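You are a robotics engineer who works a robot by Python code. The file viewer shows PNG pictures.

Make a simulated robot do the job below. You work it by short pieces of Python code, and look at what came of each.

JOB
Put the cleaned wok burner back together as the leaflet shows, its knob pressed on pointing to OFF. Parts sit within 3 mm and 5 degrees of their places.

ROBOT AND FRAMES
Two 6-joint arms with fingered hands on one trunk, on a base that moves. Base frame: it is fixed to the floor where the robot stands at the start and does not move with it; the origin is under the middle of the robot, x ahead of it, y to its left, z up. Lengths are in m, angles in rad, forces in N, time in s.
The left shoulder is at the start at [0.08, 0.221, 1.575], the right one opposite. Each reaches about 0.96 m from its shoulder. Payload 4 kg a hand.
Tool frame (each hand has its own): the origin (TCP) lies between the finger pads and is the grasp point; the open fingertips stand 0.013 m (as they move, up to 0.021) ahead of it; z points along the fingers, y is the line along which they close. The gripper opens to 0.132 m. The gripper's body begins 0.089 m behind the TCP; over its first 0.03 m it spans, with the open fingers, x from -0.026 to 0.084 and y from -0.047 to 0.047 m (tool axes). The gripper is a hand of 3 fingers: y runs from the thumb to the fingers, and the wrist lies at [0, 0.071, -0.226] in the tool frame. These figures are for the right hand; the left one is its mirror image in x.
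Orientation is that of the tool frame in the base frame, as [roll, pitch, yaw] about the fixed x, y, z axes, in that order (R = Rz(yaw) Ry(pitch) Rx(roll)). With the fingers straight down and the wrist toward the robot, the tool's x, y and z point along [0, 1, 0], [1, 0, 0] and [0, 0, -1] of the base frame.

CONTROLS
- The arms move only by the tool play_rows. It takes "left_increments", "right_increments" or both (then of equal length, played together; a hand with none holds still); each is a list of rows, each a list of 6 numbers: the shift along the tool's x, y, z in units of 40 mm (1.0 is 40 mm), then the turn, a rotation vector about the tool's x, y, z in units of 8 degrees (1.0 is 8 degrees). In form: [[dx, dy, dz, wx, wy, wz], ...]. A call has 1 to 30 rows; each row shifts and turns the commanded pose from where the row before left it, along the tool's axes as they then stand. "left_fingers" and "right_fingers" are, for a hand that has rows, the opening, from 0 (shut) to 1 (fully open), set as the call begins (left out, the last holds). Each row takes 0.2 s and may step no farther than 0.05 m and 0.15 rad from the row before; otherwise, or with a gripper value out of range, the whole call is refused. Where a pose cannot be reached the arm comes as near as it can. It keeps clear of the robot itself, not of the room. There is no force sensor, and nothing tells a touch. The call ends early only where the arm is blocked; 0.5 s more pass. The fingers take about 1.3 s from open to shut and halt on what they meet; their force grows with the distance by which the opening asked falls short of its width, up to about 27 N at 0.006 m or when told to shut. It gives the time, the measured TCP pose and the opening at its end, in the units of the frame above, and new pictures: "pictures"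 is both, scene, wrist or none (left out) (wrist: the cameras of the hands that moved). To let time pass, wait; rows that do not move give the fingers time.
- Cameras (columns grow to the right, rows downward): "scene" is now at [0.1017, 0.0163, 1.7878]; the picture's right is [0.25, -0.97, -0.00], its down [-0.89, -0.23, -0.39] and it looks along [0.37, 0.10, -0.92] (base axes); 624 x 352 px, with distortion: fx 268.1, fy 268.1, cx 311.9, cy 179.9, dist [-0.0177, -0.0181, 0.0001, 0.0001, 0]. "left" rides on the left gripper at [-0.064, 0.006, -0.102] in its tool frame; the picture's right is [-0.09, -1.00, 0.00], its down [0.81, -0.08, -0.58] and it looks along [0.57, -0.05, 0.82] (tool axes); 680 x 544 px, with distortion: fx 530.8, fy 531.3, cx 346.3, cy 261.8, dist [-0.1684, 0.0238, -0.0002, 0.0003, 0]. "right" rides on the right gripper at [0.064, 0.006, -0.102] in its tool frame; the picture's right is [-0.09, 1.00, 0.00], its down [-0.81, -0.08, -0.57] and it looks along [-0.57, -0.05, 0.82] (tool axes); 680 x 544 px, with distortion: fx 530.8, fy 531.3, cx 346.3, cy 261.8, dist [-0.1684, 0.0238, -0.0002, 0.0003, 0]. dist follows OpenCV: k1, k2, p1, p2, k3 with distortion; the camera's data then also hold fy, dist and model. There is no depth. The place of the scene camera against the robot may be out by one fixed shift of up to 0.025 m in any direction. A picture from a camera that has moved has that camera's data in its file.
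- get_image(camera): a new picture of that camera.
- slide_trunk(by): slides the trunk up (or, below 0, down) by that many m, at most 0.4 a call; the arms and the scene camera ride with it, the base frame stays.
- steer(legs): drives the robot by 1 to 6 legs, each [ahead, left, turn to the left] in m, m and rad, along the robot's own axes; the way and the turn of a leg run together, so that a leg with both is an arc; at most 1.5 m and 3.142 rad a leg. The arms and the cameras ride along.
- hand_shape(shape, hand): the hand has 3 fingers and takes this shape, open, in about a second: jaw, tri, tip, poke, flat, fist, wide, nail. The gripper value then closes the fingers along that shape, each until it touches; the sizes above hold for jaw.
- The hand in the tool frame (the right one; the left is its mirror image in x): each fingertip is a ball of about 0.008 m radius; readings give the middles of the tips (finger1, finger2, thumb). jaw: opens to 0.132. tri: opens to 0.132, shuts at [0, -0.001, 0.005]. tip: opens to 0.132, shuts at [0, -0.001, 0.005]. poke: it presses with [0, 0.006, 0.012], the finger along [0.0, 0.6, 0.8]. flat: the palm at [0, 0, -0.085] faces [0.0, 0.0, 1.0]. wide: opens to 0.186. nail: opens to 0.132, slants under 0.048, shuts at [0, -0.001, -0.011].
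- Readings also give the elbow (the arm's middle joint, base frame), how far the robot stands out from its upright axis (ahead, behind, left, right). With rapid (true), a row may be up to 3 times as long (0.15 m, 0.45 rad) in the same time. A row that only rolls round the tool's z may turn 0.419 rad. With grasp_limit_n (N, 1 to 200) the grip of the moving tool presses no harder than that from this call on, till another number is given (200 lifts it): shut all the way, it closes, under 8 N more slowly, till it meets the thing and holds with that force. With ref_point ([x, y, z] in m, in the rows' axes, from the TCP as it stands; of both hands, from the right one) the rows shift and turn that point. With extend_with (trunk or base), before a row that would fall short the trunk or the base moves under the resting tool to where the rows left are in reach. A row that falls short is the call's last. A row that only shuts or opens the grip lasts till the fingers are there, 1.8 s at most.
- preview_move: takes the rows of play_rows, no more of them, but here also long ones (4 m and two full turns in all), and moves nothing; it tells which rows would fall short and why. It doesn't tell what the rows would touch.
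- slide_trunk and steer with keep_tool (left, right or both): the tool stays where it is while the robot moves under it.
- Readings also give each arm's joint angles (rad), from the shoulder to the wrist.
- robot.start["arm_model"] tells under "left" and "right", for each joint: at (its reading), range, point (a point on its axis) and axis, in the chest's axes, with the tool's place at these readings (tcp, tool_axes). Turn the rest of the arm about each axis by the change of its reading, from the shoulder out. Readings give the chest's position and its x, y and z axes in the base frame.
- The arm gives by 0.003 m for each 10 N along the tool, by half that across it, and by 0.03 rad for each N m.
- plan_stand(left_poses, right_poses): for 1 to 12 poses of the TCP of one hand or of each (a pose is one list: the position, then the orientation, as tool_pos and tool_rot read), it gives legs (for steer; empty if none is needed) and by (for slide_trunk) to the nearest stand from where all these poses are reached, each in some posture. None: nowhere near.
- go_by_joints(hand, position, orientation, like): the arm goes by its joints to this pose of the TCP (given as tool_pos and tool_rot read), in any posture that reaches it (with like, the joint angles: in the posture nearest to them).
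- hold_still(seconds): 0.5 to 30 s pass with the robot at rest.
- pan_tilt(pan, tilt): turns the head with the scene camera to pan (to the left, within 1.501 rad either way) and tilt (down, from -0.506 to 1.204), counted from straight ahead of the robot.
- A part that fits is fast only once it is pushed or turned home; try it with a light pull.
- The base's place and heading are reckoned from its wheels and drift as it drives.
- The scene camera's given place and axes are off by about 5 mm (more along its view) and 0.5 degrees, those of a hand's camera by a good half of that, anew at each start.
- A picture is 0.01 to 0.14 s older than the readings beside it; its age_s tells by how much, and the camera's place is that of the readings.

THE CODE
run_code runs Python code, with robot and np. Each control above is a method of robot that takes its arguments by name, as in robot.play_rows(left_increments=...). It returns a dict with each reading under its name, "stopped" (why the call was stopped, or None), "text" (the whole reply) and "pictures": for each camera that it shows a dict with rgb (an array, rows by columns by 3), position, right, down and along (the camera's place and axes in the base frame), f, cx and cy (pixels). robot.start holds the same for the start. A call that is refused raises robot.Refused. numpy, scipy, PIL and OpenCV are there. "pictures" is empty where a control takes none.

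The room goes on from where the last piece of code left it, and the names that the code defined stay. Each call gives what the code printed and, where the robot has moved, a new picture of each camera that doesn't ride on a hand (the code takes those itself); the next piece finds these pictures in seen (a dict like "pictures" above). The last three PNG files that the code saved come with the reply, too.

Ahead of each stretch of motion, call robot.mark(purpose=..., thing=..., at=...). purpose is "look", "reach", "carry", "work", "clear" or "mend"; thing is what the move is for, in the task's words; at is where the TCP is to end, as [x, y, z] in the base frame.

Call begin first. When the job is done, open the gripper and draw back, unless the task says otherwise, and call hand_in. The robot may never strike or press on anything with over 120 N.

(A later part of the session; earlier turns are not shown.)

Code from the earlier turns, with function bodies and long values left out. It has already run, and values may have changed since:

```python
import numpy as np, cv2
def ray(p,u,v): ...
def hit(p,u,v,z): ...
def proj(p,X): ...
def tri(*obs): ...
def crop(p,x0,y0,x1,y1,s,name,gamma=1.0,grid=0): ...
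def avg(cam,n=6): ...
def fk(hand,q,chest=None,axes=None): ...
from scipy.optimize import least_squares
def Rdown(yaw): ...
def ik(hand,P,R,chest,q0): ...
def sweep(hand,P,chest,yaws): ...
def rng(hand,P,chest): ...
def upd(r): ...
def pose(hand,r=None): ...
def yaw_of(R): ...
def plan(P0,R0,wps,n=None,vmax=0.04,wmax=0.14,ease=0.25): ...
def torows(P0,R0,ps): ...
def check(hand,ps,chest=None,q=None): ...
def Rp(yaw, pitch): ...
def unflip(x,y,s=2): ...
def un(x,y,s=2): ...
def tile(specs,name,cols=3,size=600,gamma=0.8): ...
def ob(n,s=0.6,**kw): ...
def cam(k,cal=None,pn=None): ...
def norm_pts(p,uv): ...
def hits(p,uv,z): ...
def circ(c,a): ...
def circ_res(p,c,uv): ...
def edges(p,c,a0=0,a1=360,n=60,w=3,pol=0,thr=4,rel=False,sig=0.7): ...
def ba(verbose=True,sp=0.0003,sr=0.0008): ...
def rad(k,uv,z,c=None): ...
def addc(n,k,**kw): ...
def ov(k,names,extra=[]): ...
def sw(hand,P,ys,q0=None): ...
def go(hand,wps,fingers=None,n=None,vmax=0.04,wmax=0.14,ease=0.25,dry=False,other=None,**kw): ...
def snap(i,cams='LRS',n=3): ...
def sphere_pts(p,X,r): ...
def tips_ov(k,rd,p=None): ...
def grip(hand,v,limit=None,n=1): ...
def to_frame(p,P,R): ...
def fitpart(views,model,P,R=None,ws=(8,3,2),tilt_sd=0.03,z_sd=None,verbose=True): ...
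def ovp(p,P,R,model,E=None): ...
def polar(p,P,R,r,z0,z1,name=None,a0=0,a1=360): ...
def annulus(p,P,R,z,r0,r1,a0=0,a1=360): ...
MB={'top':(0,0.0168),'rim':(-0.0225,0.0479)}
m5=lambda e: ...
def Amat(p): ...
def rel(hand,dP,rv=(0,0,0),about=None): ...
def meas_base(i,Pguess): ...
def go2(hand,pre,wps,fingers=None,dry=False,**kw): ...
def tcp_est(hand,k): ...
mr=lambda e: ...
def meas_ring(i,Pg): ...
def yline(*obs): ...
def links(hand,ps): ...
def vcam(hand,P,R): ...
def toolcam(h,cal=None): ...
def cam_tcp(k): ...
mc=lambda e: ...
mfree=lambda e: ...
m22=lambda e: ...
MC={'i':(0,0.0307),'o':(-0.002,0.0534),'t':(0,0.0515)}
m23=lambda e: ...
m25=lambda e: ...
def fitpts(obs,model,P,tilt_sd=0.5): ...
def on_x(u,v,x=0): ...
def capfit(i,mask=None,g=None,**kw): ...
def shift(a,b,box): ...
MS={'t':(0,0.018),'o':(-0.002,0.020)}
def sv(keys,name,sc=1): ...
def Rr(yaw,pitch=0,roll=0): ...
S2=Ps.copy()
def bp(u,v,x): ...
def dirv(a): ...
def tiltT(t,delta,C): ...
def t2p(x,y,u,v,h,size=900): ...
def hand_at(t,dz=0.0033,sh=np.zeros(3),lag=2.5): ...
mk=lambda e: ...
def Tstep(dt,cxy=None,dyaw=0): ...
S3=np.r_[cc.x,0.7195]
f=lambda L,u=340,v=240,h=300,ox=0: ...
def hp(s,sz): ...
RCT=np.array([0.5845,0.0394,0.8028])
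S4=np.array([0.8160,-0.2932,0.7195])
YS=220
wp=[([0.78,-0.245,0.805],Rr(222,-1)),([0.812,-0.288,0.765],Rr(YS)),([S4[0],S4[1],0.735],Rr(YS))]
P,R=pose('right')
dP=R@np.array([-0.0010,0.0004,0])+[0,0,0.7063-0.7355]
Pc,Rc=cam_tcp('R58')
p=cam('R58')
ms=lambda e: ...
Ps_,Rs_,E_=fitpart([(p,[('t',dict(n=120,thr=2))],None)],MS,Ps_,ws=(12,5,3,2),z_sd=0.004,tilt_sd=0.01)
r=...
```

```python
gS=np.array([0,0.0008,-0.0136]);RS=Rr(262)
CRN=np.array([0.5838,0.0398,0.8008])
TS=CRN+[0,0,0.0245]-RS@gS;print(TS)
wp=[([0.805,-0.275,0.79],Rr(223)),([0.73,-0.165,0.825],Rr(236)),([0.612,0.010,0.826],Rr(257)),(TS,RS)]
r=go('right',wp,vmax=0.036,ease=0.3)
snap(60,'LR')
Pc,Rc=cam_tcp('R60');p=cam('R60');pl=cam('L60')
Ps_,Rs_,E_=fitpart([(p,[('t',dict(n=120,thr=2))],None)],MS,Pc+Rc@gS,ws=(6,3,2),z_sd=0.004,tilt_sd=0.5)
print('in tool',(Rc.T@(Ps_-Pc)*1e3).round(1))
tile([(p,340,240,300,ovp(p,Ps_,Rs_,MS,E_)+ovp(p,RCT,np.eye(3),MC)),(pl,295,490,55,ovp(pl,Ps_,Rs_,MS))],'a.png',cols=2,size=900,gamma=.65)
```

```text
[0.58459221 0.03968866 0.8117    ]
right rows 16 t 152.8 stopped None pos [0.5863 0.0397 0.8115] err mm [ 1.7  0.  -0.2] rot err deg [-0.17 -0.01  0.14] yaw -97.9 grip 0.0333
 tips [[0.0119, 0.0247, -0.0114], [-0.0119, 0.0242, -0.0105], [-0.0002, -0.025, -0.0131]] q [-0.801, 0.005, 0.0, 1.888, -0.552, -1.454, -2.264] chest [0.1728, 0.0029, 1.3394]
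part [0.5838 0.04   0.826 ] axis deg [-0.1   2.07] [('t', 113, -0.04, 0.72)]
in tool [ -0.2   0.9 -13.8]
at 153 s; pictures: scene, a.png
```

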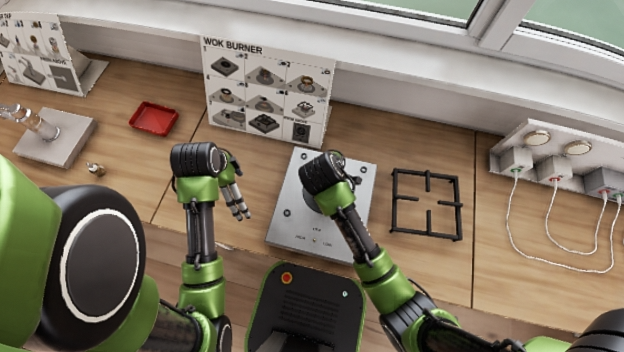

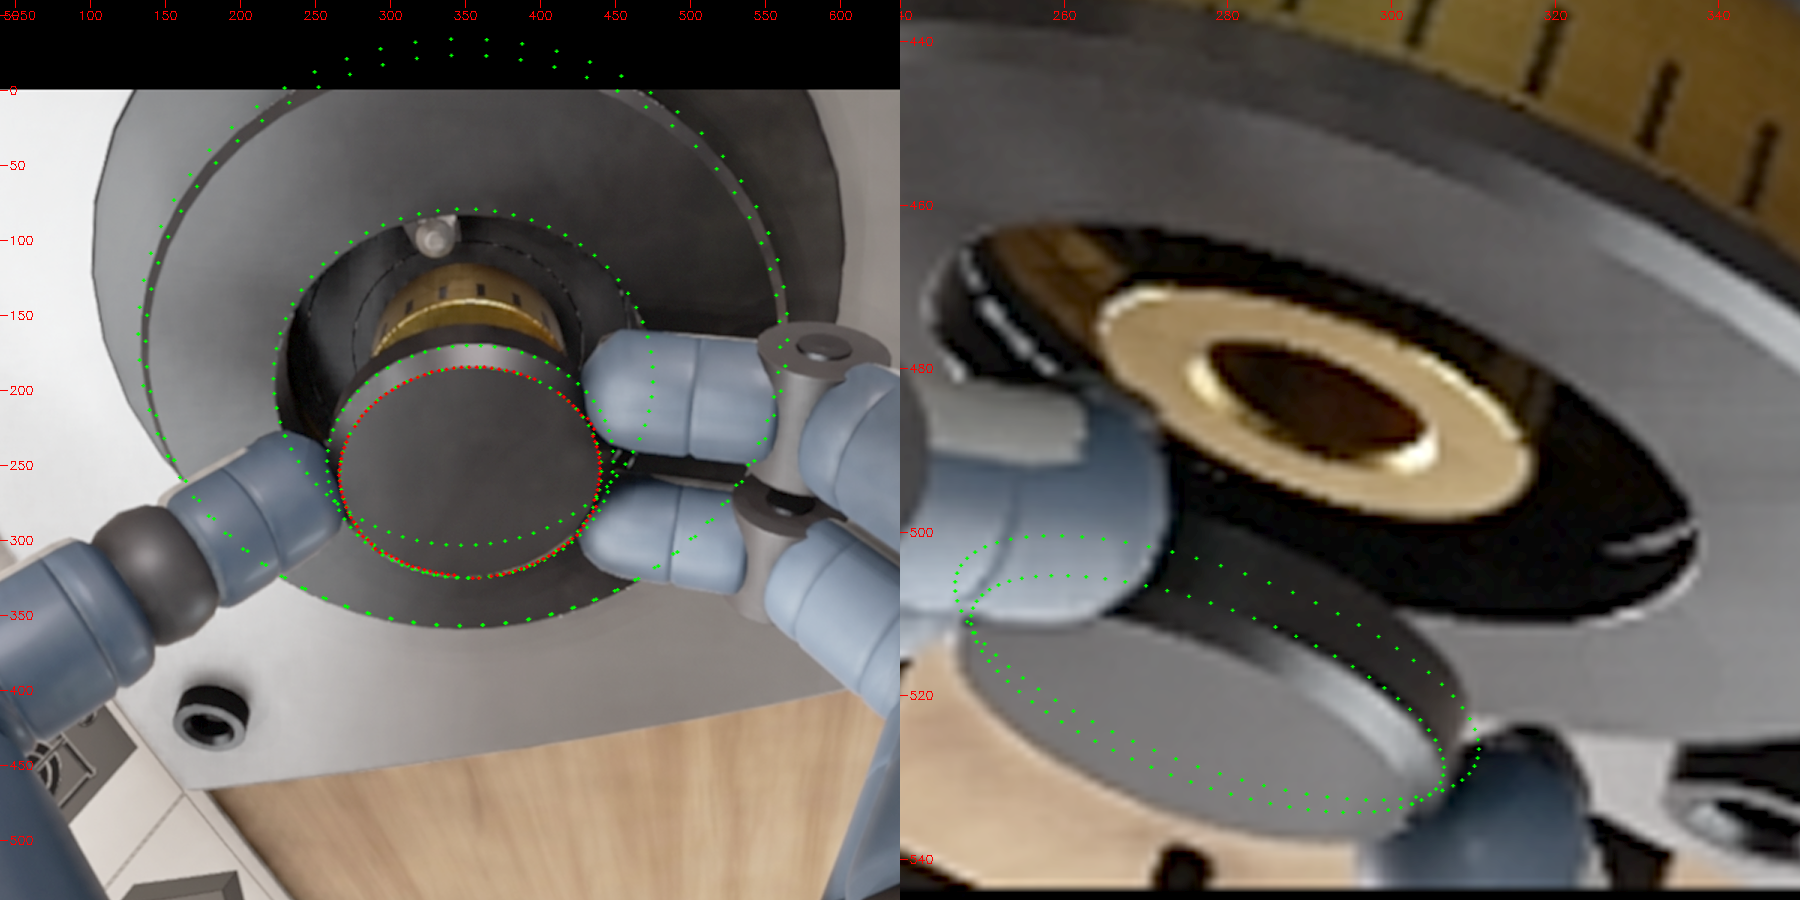

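```python
def shifted(p,d):
    q=dict(p);q['position']=np.array(p['position'])+np.array(d);return q
fl=lambda L:np.array([t2p(x-900,y,295,490,55) for x,y in L])
fr=lambda L:np.array([t2p(x,y,340,240,300) for x,y in L])
def refine_edges(p,c0,pts,w=2.0,**kw):
    s=least_squares(lambda x:circ_res(p,[x[0],x[1],c0[2],x[2]],pts),[c0[0],c0[1],c0[3]],x_scale=1e-3)
    c=[s.x[0],s.x[1],c0[2],s.x[2]];e=edges(p,c,w=w,**kw);return e,c
# left picture
eLc,_=refine_edges(pl,[*CRN,0.0168],fl([(1097,322),(1160,285),(1300,300),(1450,368),(1531,465),(1450,520),(1300,490),(1180,425)]),n=72,pol=-1,thr=4)
eLs=fl([(958,650),(985,700),(1060,760),(1170,812),(1300,841),(1390,832),(1440,790),(1390,745),(1300,690),(1200,645),(1130,625)])
eLi,_=refine_edges(pl,[*RCT,0.0307],fl([(921,305),(965,240),(1070,222),(1250,255),(1450,335),(1620,440),(1697,535),(1650,605),(1530,625)]),n=90,thr=3)
eLi=eLi[~((eLi[:,1]>480)&(eLi[:,0]<302))]
# right picture
eRs=E_[0][2]
Pr,Rr_,Er=fitpart([(p,[('i',dict(n=90,thr=2)),('t',dict(n=120,thr=2))],lambda e:(e[:,1]<150)|((e[:,0]<240)&(e[:,1]<215))|(e[:,1]>335))],MC,RCT,ws=(7,3,2),tilt_sd=0.003)
eRc=fr([(378,345),(400,320),(435,303),(470,299),(510,308),(540,327),(557,350)])
def F(x):
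    L=shifted(pl,x[0:3]);Rq=shifted(p,x[3:6]);rc=x[6:9];sc=x[9:12];rt=x[12]
    out=[circ_res(L,[*CRN,0.0168],eLc),circ_res(L,[*rc,0.0307],eLi),2*circ_res(L,[*sc,rt],eLs),circ_res(Rq,[*sc,rt],eRs)*.5,circ_res(Rq,[*CRN,0.0168],eRc)]
    out+=[circ_res(Rq,[*rc,c[3]],e)*.5 for _,c,e,n in Er]
    out+=[x[0:6]/0.002,(rc-RCT)/0.0006]
    return np.concatenate(out)
s=least_squares(F,np.r_[np.zeros(6),RCT,Ps_,0.018],x_scale=1e-3,loss='soft_l1',f_scale=0.5);x=s.x
print('dL',(x[:3]*1e3).round(1),'dR',(x[3:6]*1e3).round(1),'ring-crown',((x[6:9]-CRN)*1e3).round(1),'small-crown',((x[9:12]-CRN)*1e3).round(1),'rt',x[12].round(4),s.fun.std())
L=shifted(pl,x[0:3]);Rq=shifted(p,x[3:6]);SC=x[9:12];rt=x[12]
M2={'t':(0,rt),'o':(-0.002,rt+0.002),'b':(-0.007,rt+0.002)}
print('in tool',(Rc.T@(SC-(Pc+x[3:6]))*1e3).round(1))
tile([(Rq,350,220,150,ovp(Rq,SC,np.eye(3),M2)+ovp(Rq,x[6:9],np.eye(3),MC)+ovp(Rq,CRN,np.eye(3),{'top':MB['top']})),(L,295,490,55,ovp(L,SC,np.eye(3),M2)+ovp(L,x[6:9],np.eye(3),MC)+ovp(L,CRN,np.eye(3),{'top':MB['top'],'b':(0,0.0090)}))],'a.png',cols=2,size=900,gamma=.65)
```

```text
part [0.5839 0.0392 0.8056] axis deg [-0.02  1.93] [('i', 31, 0.59, 0.67), ('t', 51, -0.01, 0.71)]
dL [-0.4  0.5 -1. ] dR [-0. -0. -1.] ring-crown [ 0.2 -0.3  2.2] small-crown [-0.3 -1.2 26.2] rt 0.0174 0.8052936988786721
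in tool [  1.2   1.  -15.7]
at 153 s; pictures: a.png
```

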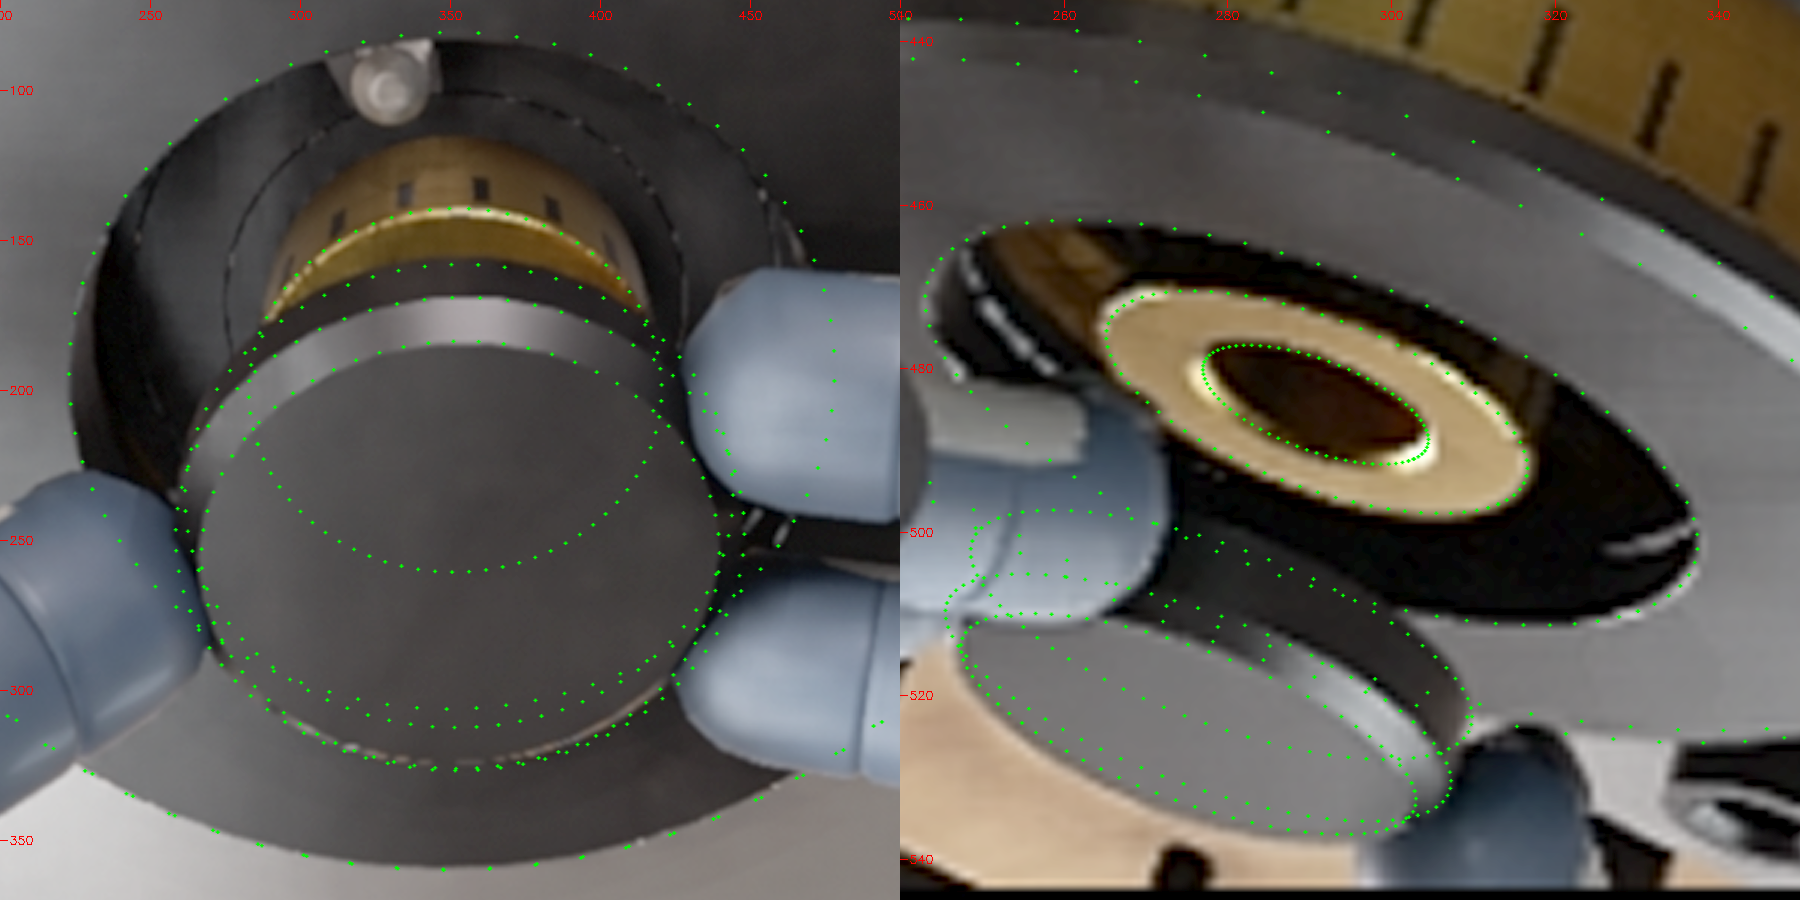

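```python
P,R=pose('right')
r=go('right',[(P+[0.0003,0.0008,-0.0095],R)],n=4,ease=0.5)
snap(61,'LR')
Pc,Rc=cam_tcp('R61');p=cam('R61');pl=cam('L61')
SC1=SC+[0.0003,0.0008,-0.0095]
L=shifted(pl,x[0:3])
tile([(p,350,220,150,ovp(p,SC1,np.eye(3),M2)+ovp(p,x[6:9],np.eye(3),MC)),(L,295,490,55,ovp(L,SC1,np.eye(3),{'t':M2['t']})+ovp(L,x[6:9],np.eye(3),{'i':MC['i']}))],'a.png',cols=2,size=900,gamma=.55)
```

```text
right rows 4 t 153.9 stopped None pos [0.5859 0.0395 0.8026] err mm [-0.7 -1.   0.6] rot err deg [ 0.11 -0.02  0.  ] yaw -97.9 grip 0.0333
 tips [[0.0119, 0.0247, -0.0114], [-0.0121, 0.0239, -0.0118], [-0.0002, -0.025, -0.0131]] q [-0.801, 0.002, 0.0, 1.866, -0.552, -1.431, -2.25] chest [0.1729, 0.0028, 1.3394]
at 154 s; pictures: scene, a.png
```

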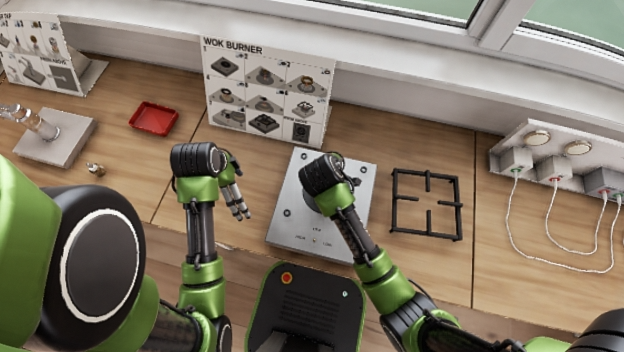

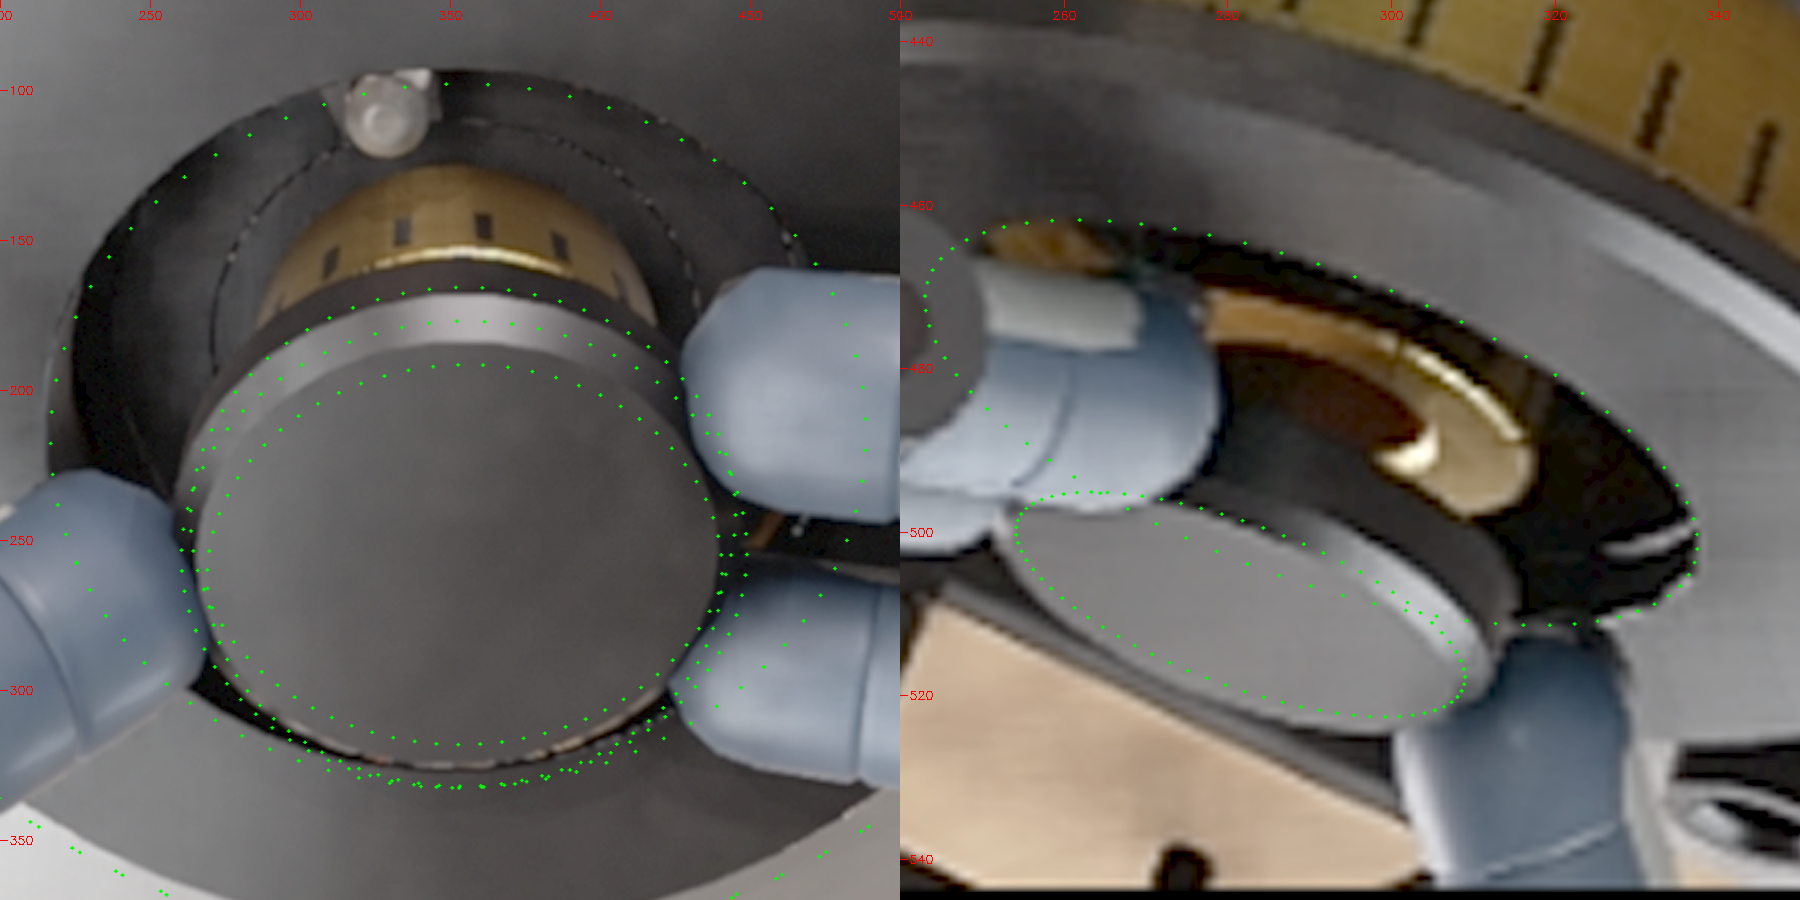

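```python
fr2=lambda L:np.array([t2p(x,y,350,220,150) for x,y in L])
eLs=fl([(1000,535),(1040,598),(1120,662),(1240,712),(1360,734),(1440,724),(1472,680),(1430,635),(1340,570),(1240,520),(1190,505)])
eRi=fr2([(460,69),(560,80),(660,115),(750,182),(800,255),(330,84),(230,125),(140,200),(70,310),(48,430),(200,697),(300,745)])
eRs=fr2([(460,342),(340,360),(250,425),(198,550),(230,670),(330,745),(460,765),(590,740),(680,670),(720,555),(680,440),(580,365)])
eRs2=edges(p,[*least_squares(lambda c:circ_res(p,[c[0],c[1],SC1[2],c[2]],eRs),[SC1[0],SC1[1],0.0175],x_scale=1e-3).x[:2],SC1[2],0.0176],n=90,w=3,thr=1.5)
eRc=fr2([(350,268),(400,254),(460,247),(520,254),(572,272)])
eRt=edges(p,[*RCT[:2],RCT[2],0.0515],n=120,w=10,thr=3)
def F(x):
    L=shifted(pl,x[0:3]);Rq=shifted(p,x[3:6]);rc=x[6:9];sc=x[9:12];rt=x[12]
    out=[circ_res(L,[*CRN,0.0168],eLc),circ_res(L,[*rc,0.0307],eLi),2*circ_res(L,[*sc,rt],eLs),circ_res(Rq,[*sc,rt],eRs),circ_res(Rq,[*CRN,0.0168],eRc),circ_res(Rq,[*rc,0.0307],eRi)]
    out+=[x[0:6]/0.002,(rc-RCT)/0.0006]
    return np.concatenate(out)
s=least_squares(F,np.r_[np.zeros(6),RCT,SC1,0.018],x_scale=1e-3,loss='soft_l1',f_scale=0.5);x=s.x
print('dL',(x[:3]*1e3).round(1),'dR',(x[3:6]*1e3).round(1),'ring-crown',((x[6:9]-CRN)*1e3).round(1),'small-crown',((x[9:12]-CRN)*1e3).round(1),'rt',x[12].round(4),s.fun.std())
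L=shifted(pl,x[0:3]);Rq=shifted(p,x[3:6]);SC=x[9:12];rt=x[12]
M2={'t':(0,rt),'o':(-0.002,rt+0.002),'b':(-0.007,rt+0.002)}
print('in tool',(Rc.T@(SC-(Pc+x[3:6]))*1e3).round(1))
tile([(Rq,350,220,150,ovp(Rq,SC,np.eye(3),M2)+ovp(Rq,x[6:9],np.eye(3),MC)+ovp(Rq,CRN,np.eye(3),{'top':MB['top']})),(L,295,490,55,ovp(L,SC,np.eye(3),M2)+ovp(L,x[6:9],np.eye(3),MC))],'a.png',cols=2,size=900,gamma=.45)
```

```text
dL [-0.3  0.9 -0.9] dR [-0.1  0.7  2.4] ring-crown [ 0.6 -0.1  2.3] small-crown [ 0.2 -0.3 17.6] rt 0.0179 0.6646077117787188
in tool [  0.2   0.7 -14.6]
at 154 s; pictures: a.png
```

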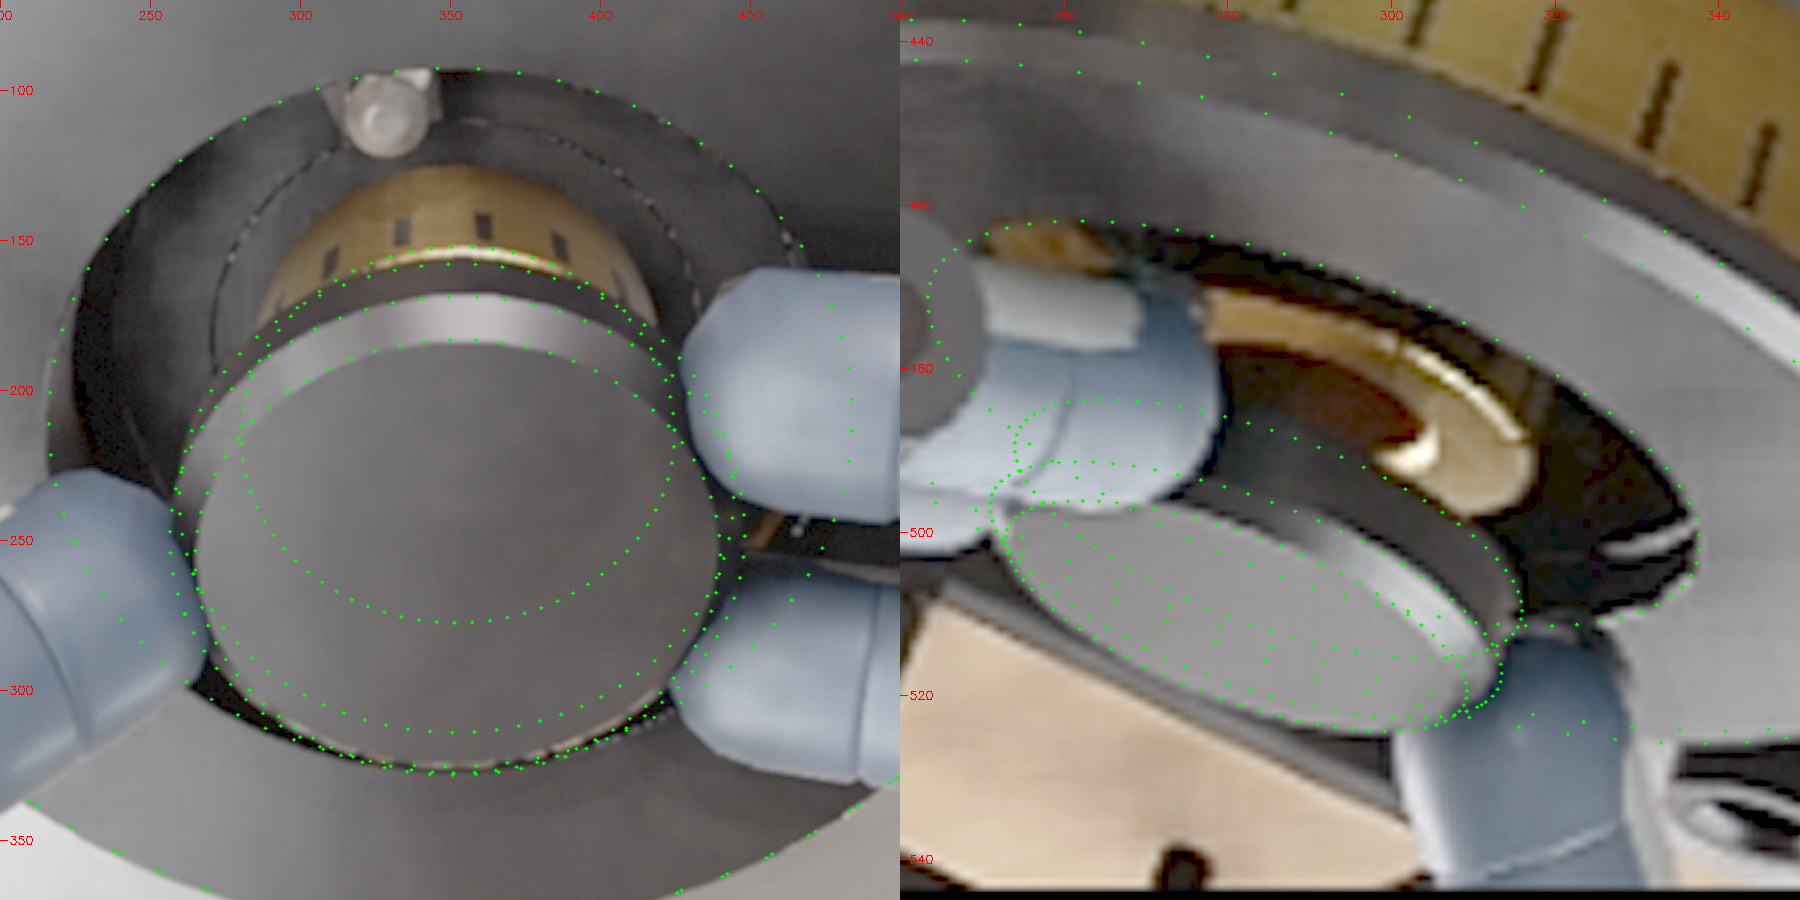

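```python
P,R=pose('right')
r=go('right',[(P+[-0.0001,0.0003,-0.0062],R)],n=3,ease=0.5)
snap(62,'LR',n=2)
robot.mark(purpose='clear',thing='small cap',at=[0.585,0.04,0.82])
P,R=pose('right')
r=go2('right',[(P,R),(P+[0,0,0.003],R),(P+[0,0,0.010],R),(P+[0,0,0.019],R)],[(P+[0,0,0.024],R)],fingers=0.35,n=1)
snap(63,'LR')
tile([('R62',350,220,150),('L62',295,480,55),('R63',350,180,150),('L63',295,480,55)],'a.png',cols=2,size=750,gamma=.55)
```

```text
right rows 3 t 154.8 stopped None pos [0.5856 0.0411 0.7965] err mm [-0.2  1.3  0.1] rot err deg [-0.03  0.19 -0.17] yaw -98.0 grip 0.0337
 tips [[0.012, 0.0242, -0.0111], [-0.0123, 0.0229, -0.0109], [-0.0002, -0.025, -0.0131]] q [-0.799, 0.0, 0.0, 1.855, -0.552, -1.419, -2.243] chest [0.1726, 0.0028, 1.3395]
right rows 5 t 157.1 stopped None pos [0.5862 0.0403 0.8214] err mm [ 0.6 -0.8  0.9] rot err deg [-0.13 -0.1   0.  ] yaw -98.0 grip 0.0478
 tips [[0.0117, 0.0323, -0.0117], [-0.0119, 0.0311, -0.0115], [-0.0004, -0.033, -0.0112]] q [-0.799, 0.012, 0.0, 1.906, -0.548, -1.475, -2.276] chest [0.173, 0.0028, 1.3394]
at 157 s; pictures: scene, a.png
```

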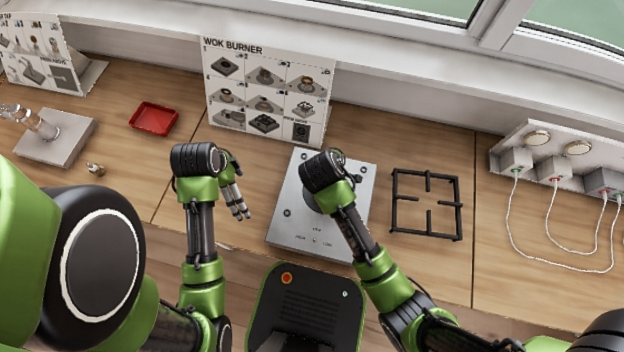

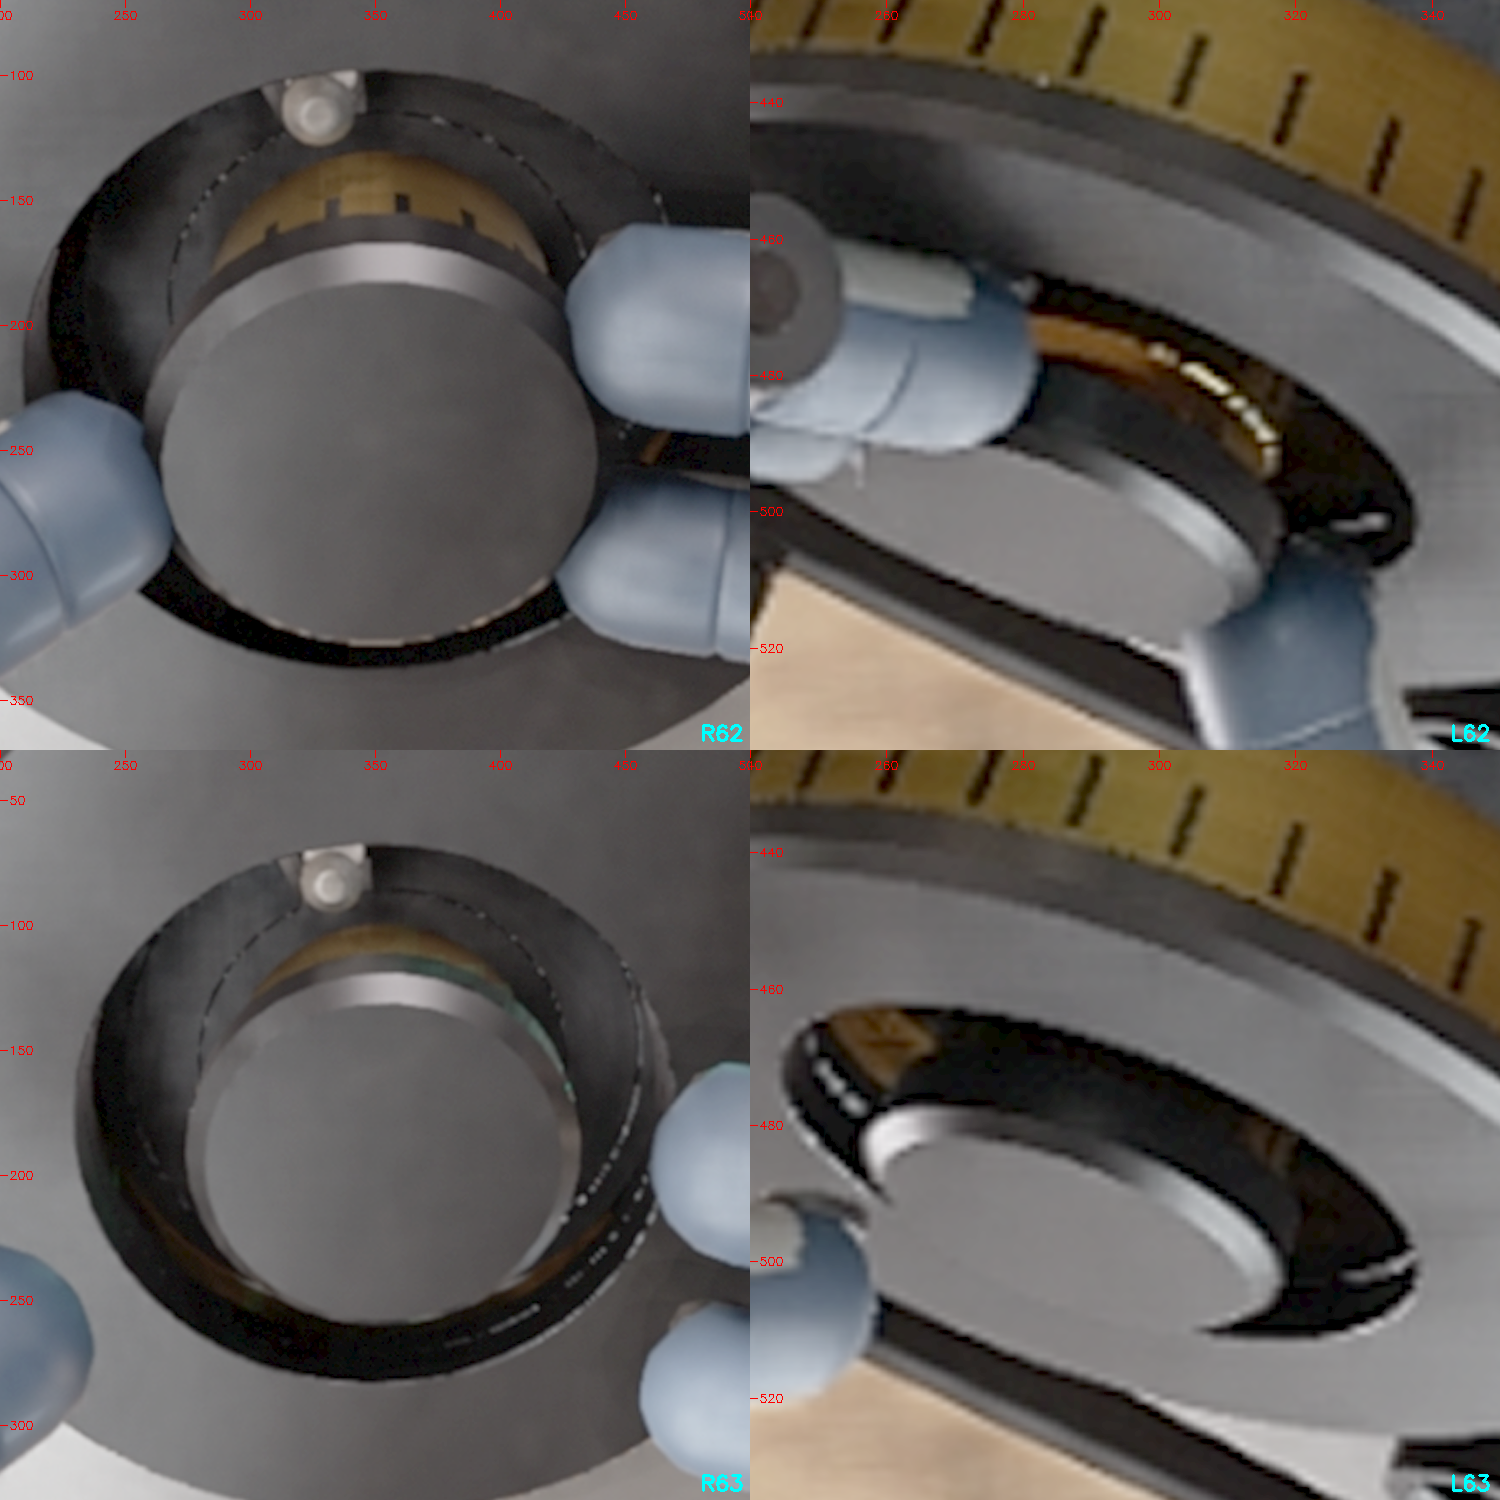

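```python
p=cam('R63');pl=cam('L63');L=shifted(pl,x[0:3])
M2={'t':(0,0.0179),'o':(-0.002,0.0199),'b':(-0.007,0.0199)}
Pr,Rr_,Er=fitpart([(p,[('i',dict(n=90,thr=2))],lambda e:e[:,0]<455)],MC,RCT,ws=(7,3,2),tilt_sd=0.5)
Rq=shifted(p,x[6:9]-Pr)
Ps_,Rs_,E_=fitpart([(Rq,[('t',dict(n=90,thr=1.5))],None),(L,[('t',dict(n=90,thr=2))],None)],M2,CRN+[0,0,0.007],ws=(4,2,1.5),tilt_sd=1)
print('small-crown',((Ps_-CRN)*1e3).round(1))
tile([(Rq,350,180,150,ovp(Rq,Ps_,Rs_,M2,E_)+ovp(Rq,x[6:9],np.eye(3),MC)),(L,295,485,55,ovp(L,Ps_,Rs_,M2,E_)+ovp(L,CRN,np.eye(3),{'top':MB['top']}))],'a.png',cols=2,size=900,gamma=.45)
```

```text
part [0.5843 0.0396 0.8019] axis deg [-0.72  0.58] [('i', 75, 0.01, 0.25)]
part [0.5837 0.0405 0.8085] axis deg [ 2.25 -0.52] [('t', 82, 0.16, 0.61), ('t', 65, -0.7, 0.85)]
small-crown [-0.1  0.7  7.7]
at 157 s; pictures: a.png
```

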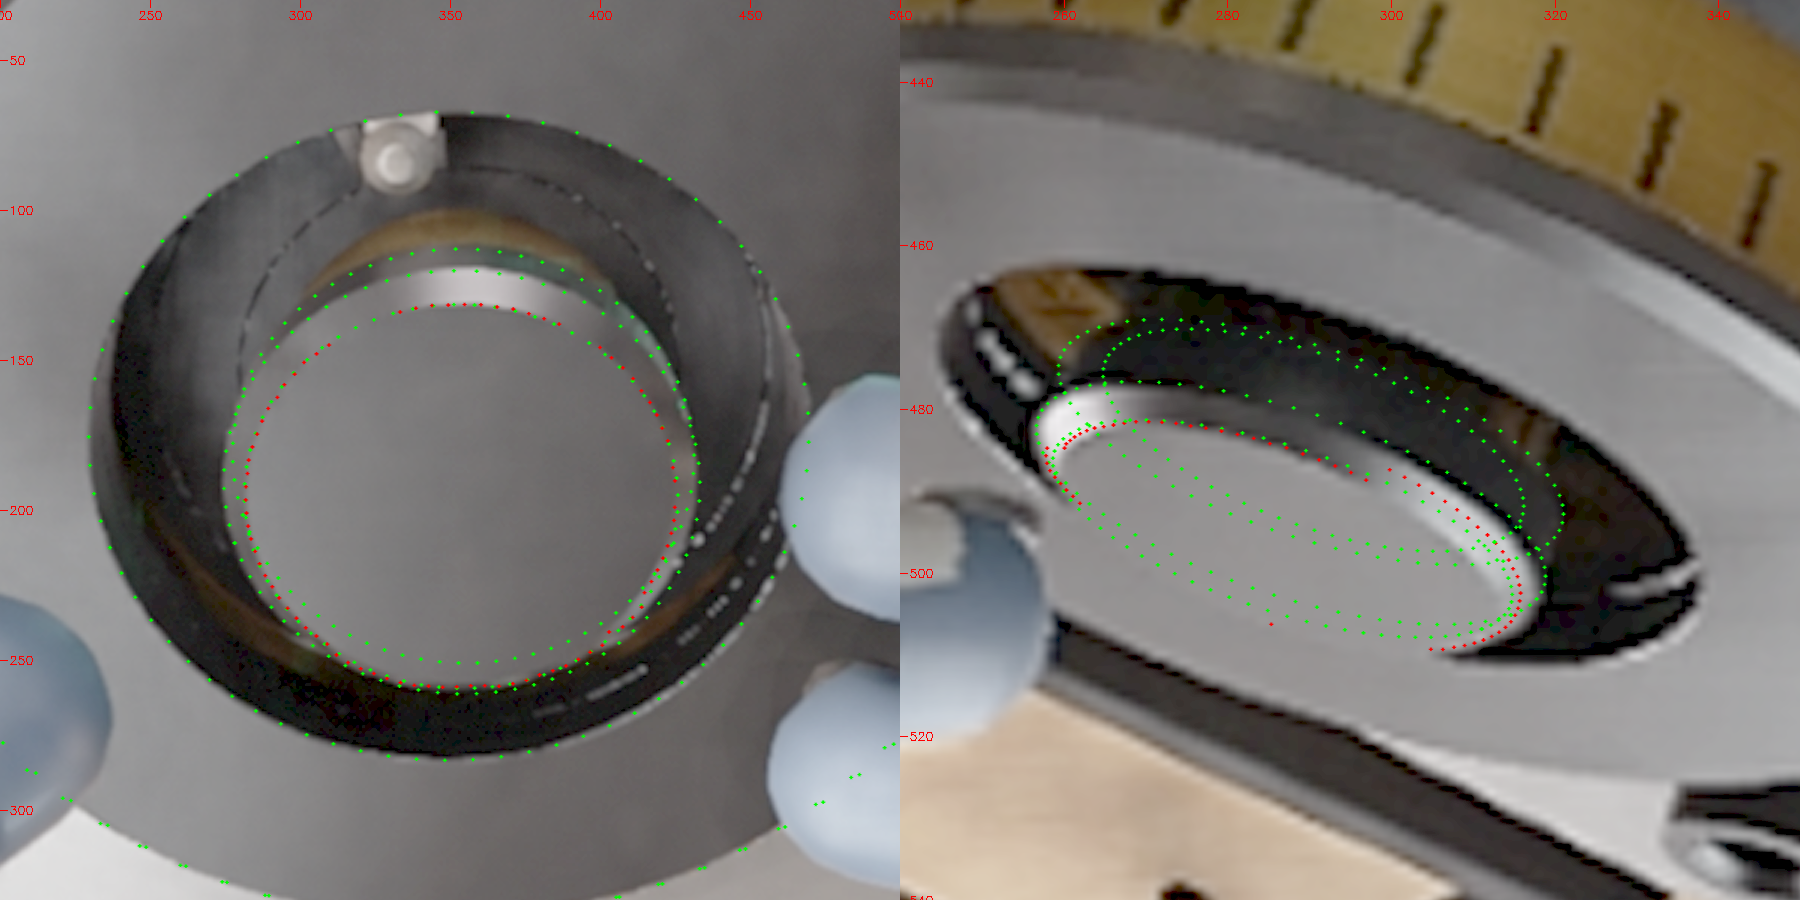

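```python
snap(64,'S',n=4)
tile([('S64',427,205,50),('R2',340,272,340),('L63',240,480,110),('L34',240,470,110)],'a.png',cols=2,size=900,gamma=.5)
sv(['R1','R3','R6'],'b2.png')
```

```text
at 157 s; pictures: a.png
```

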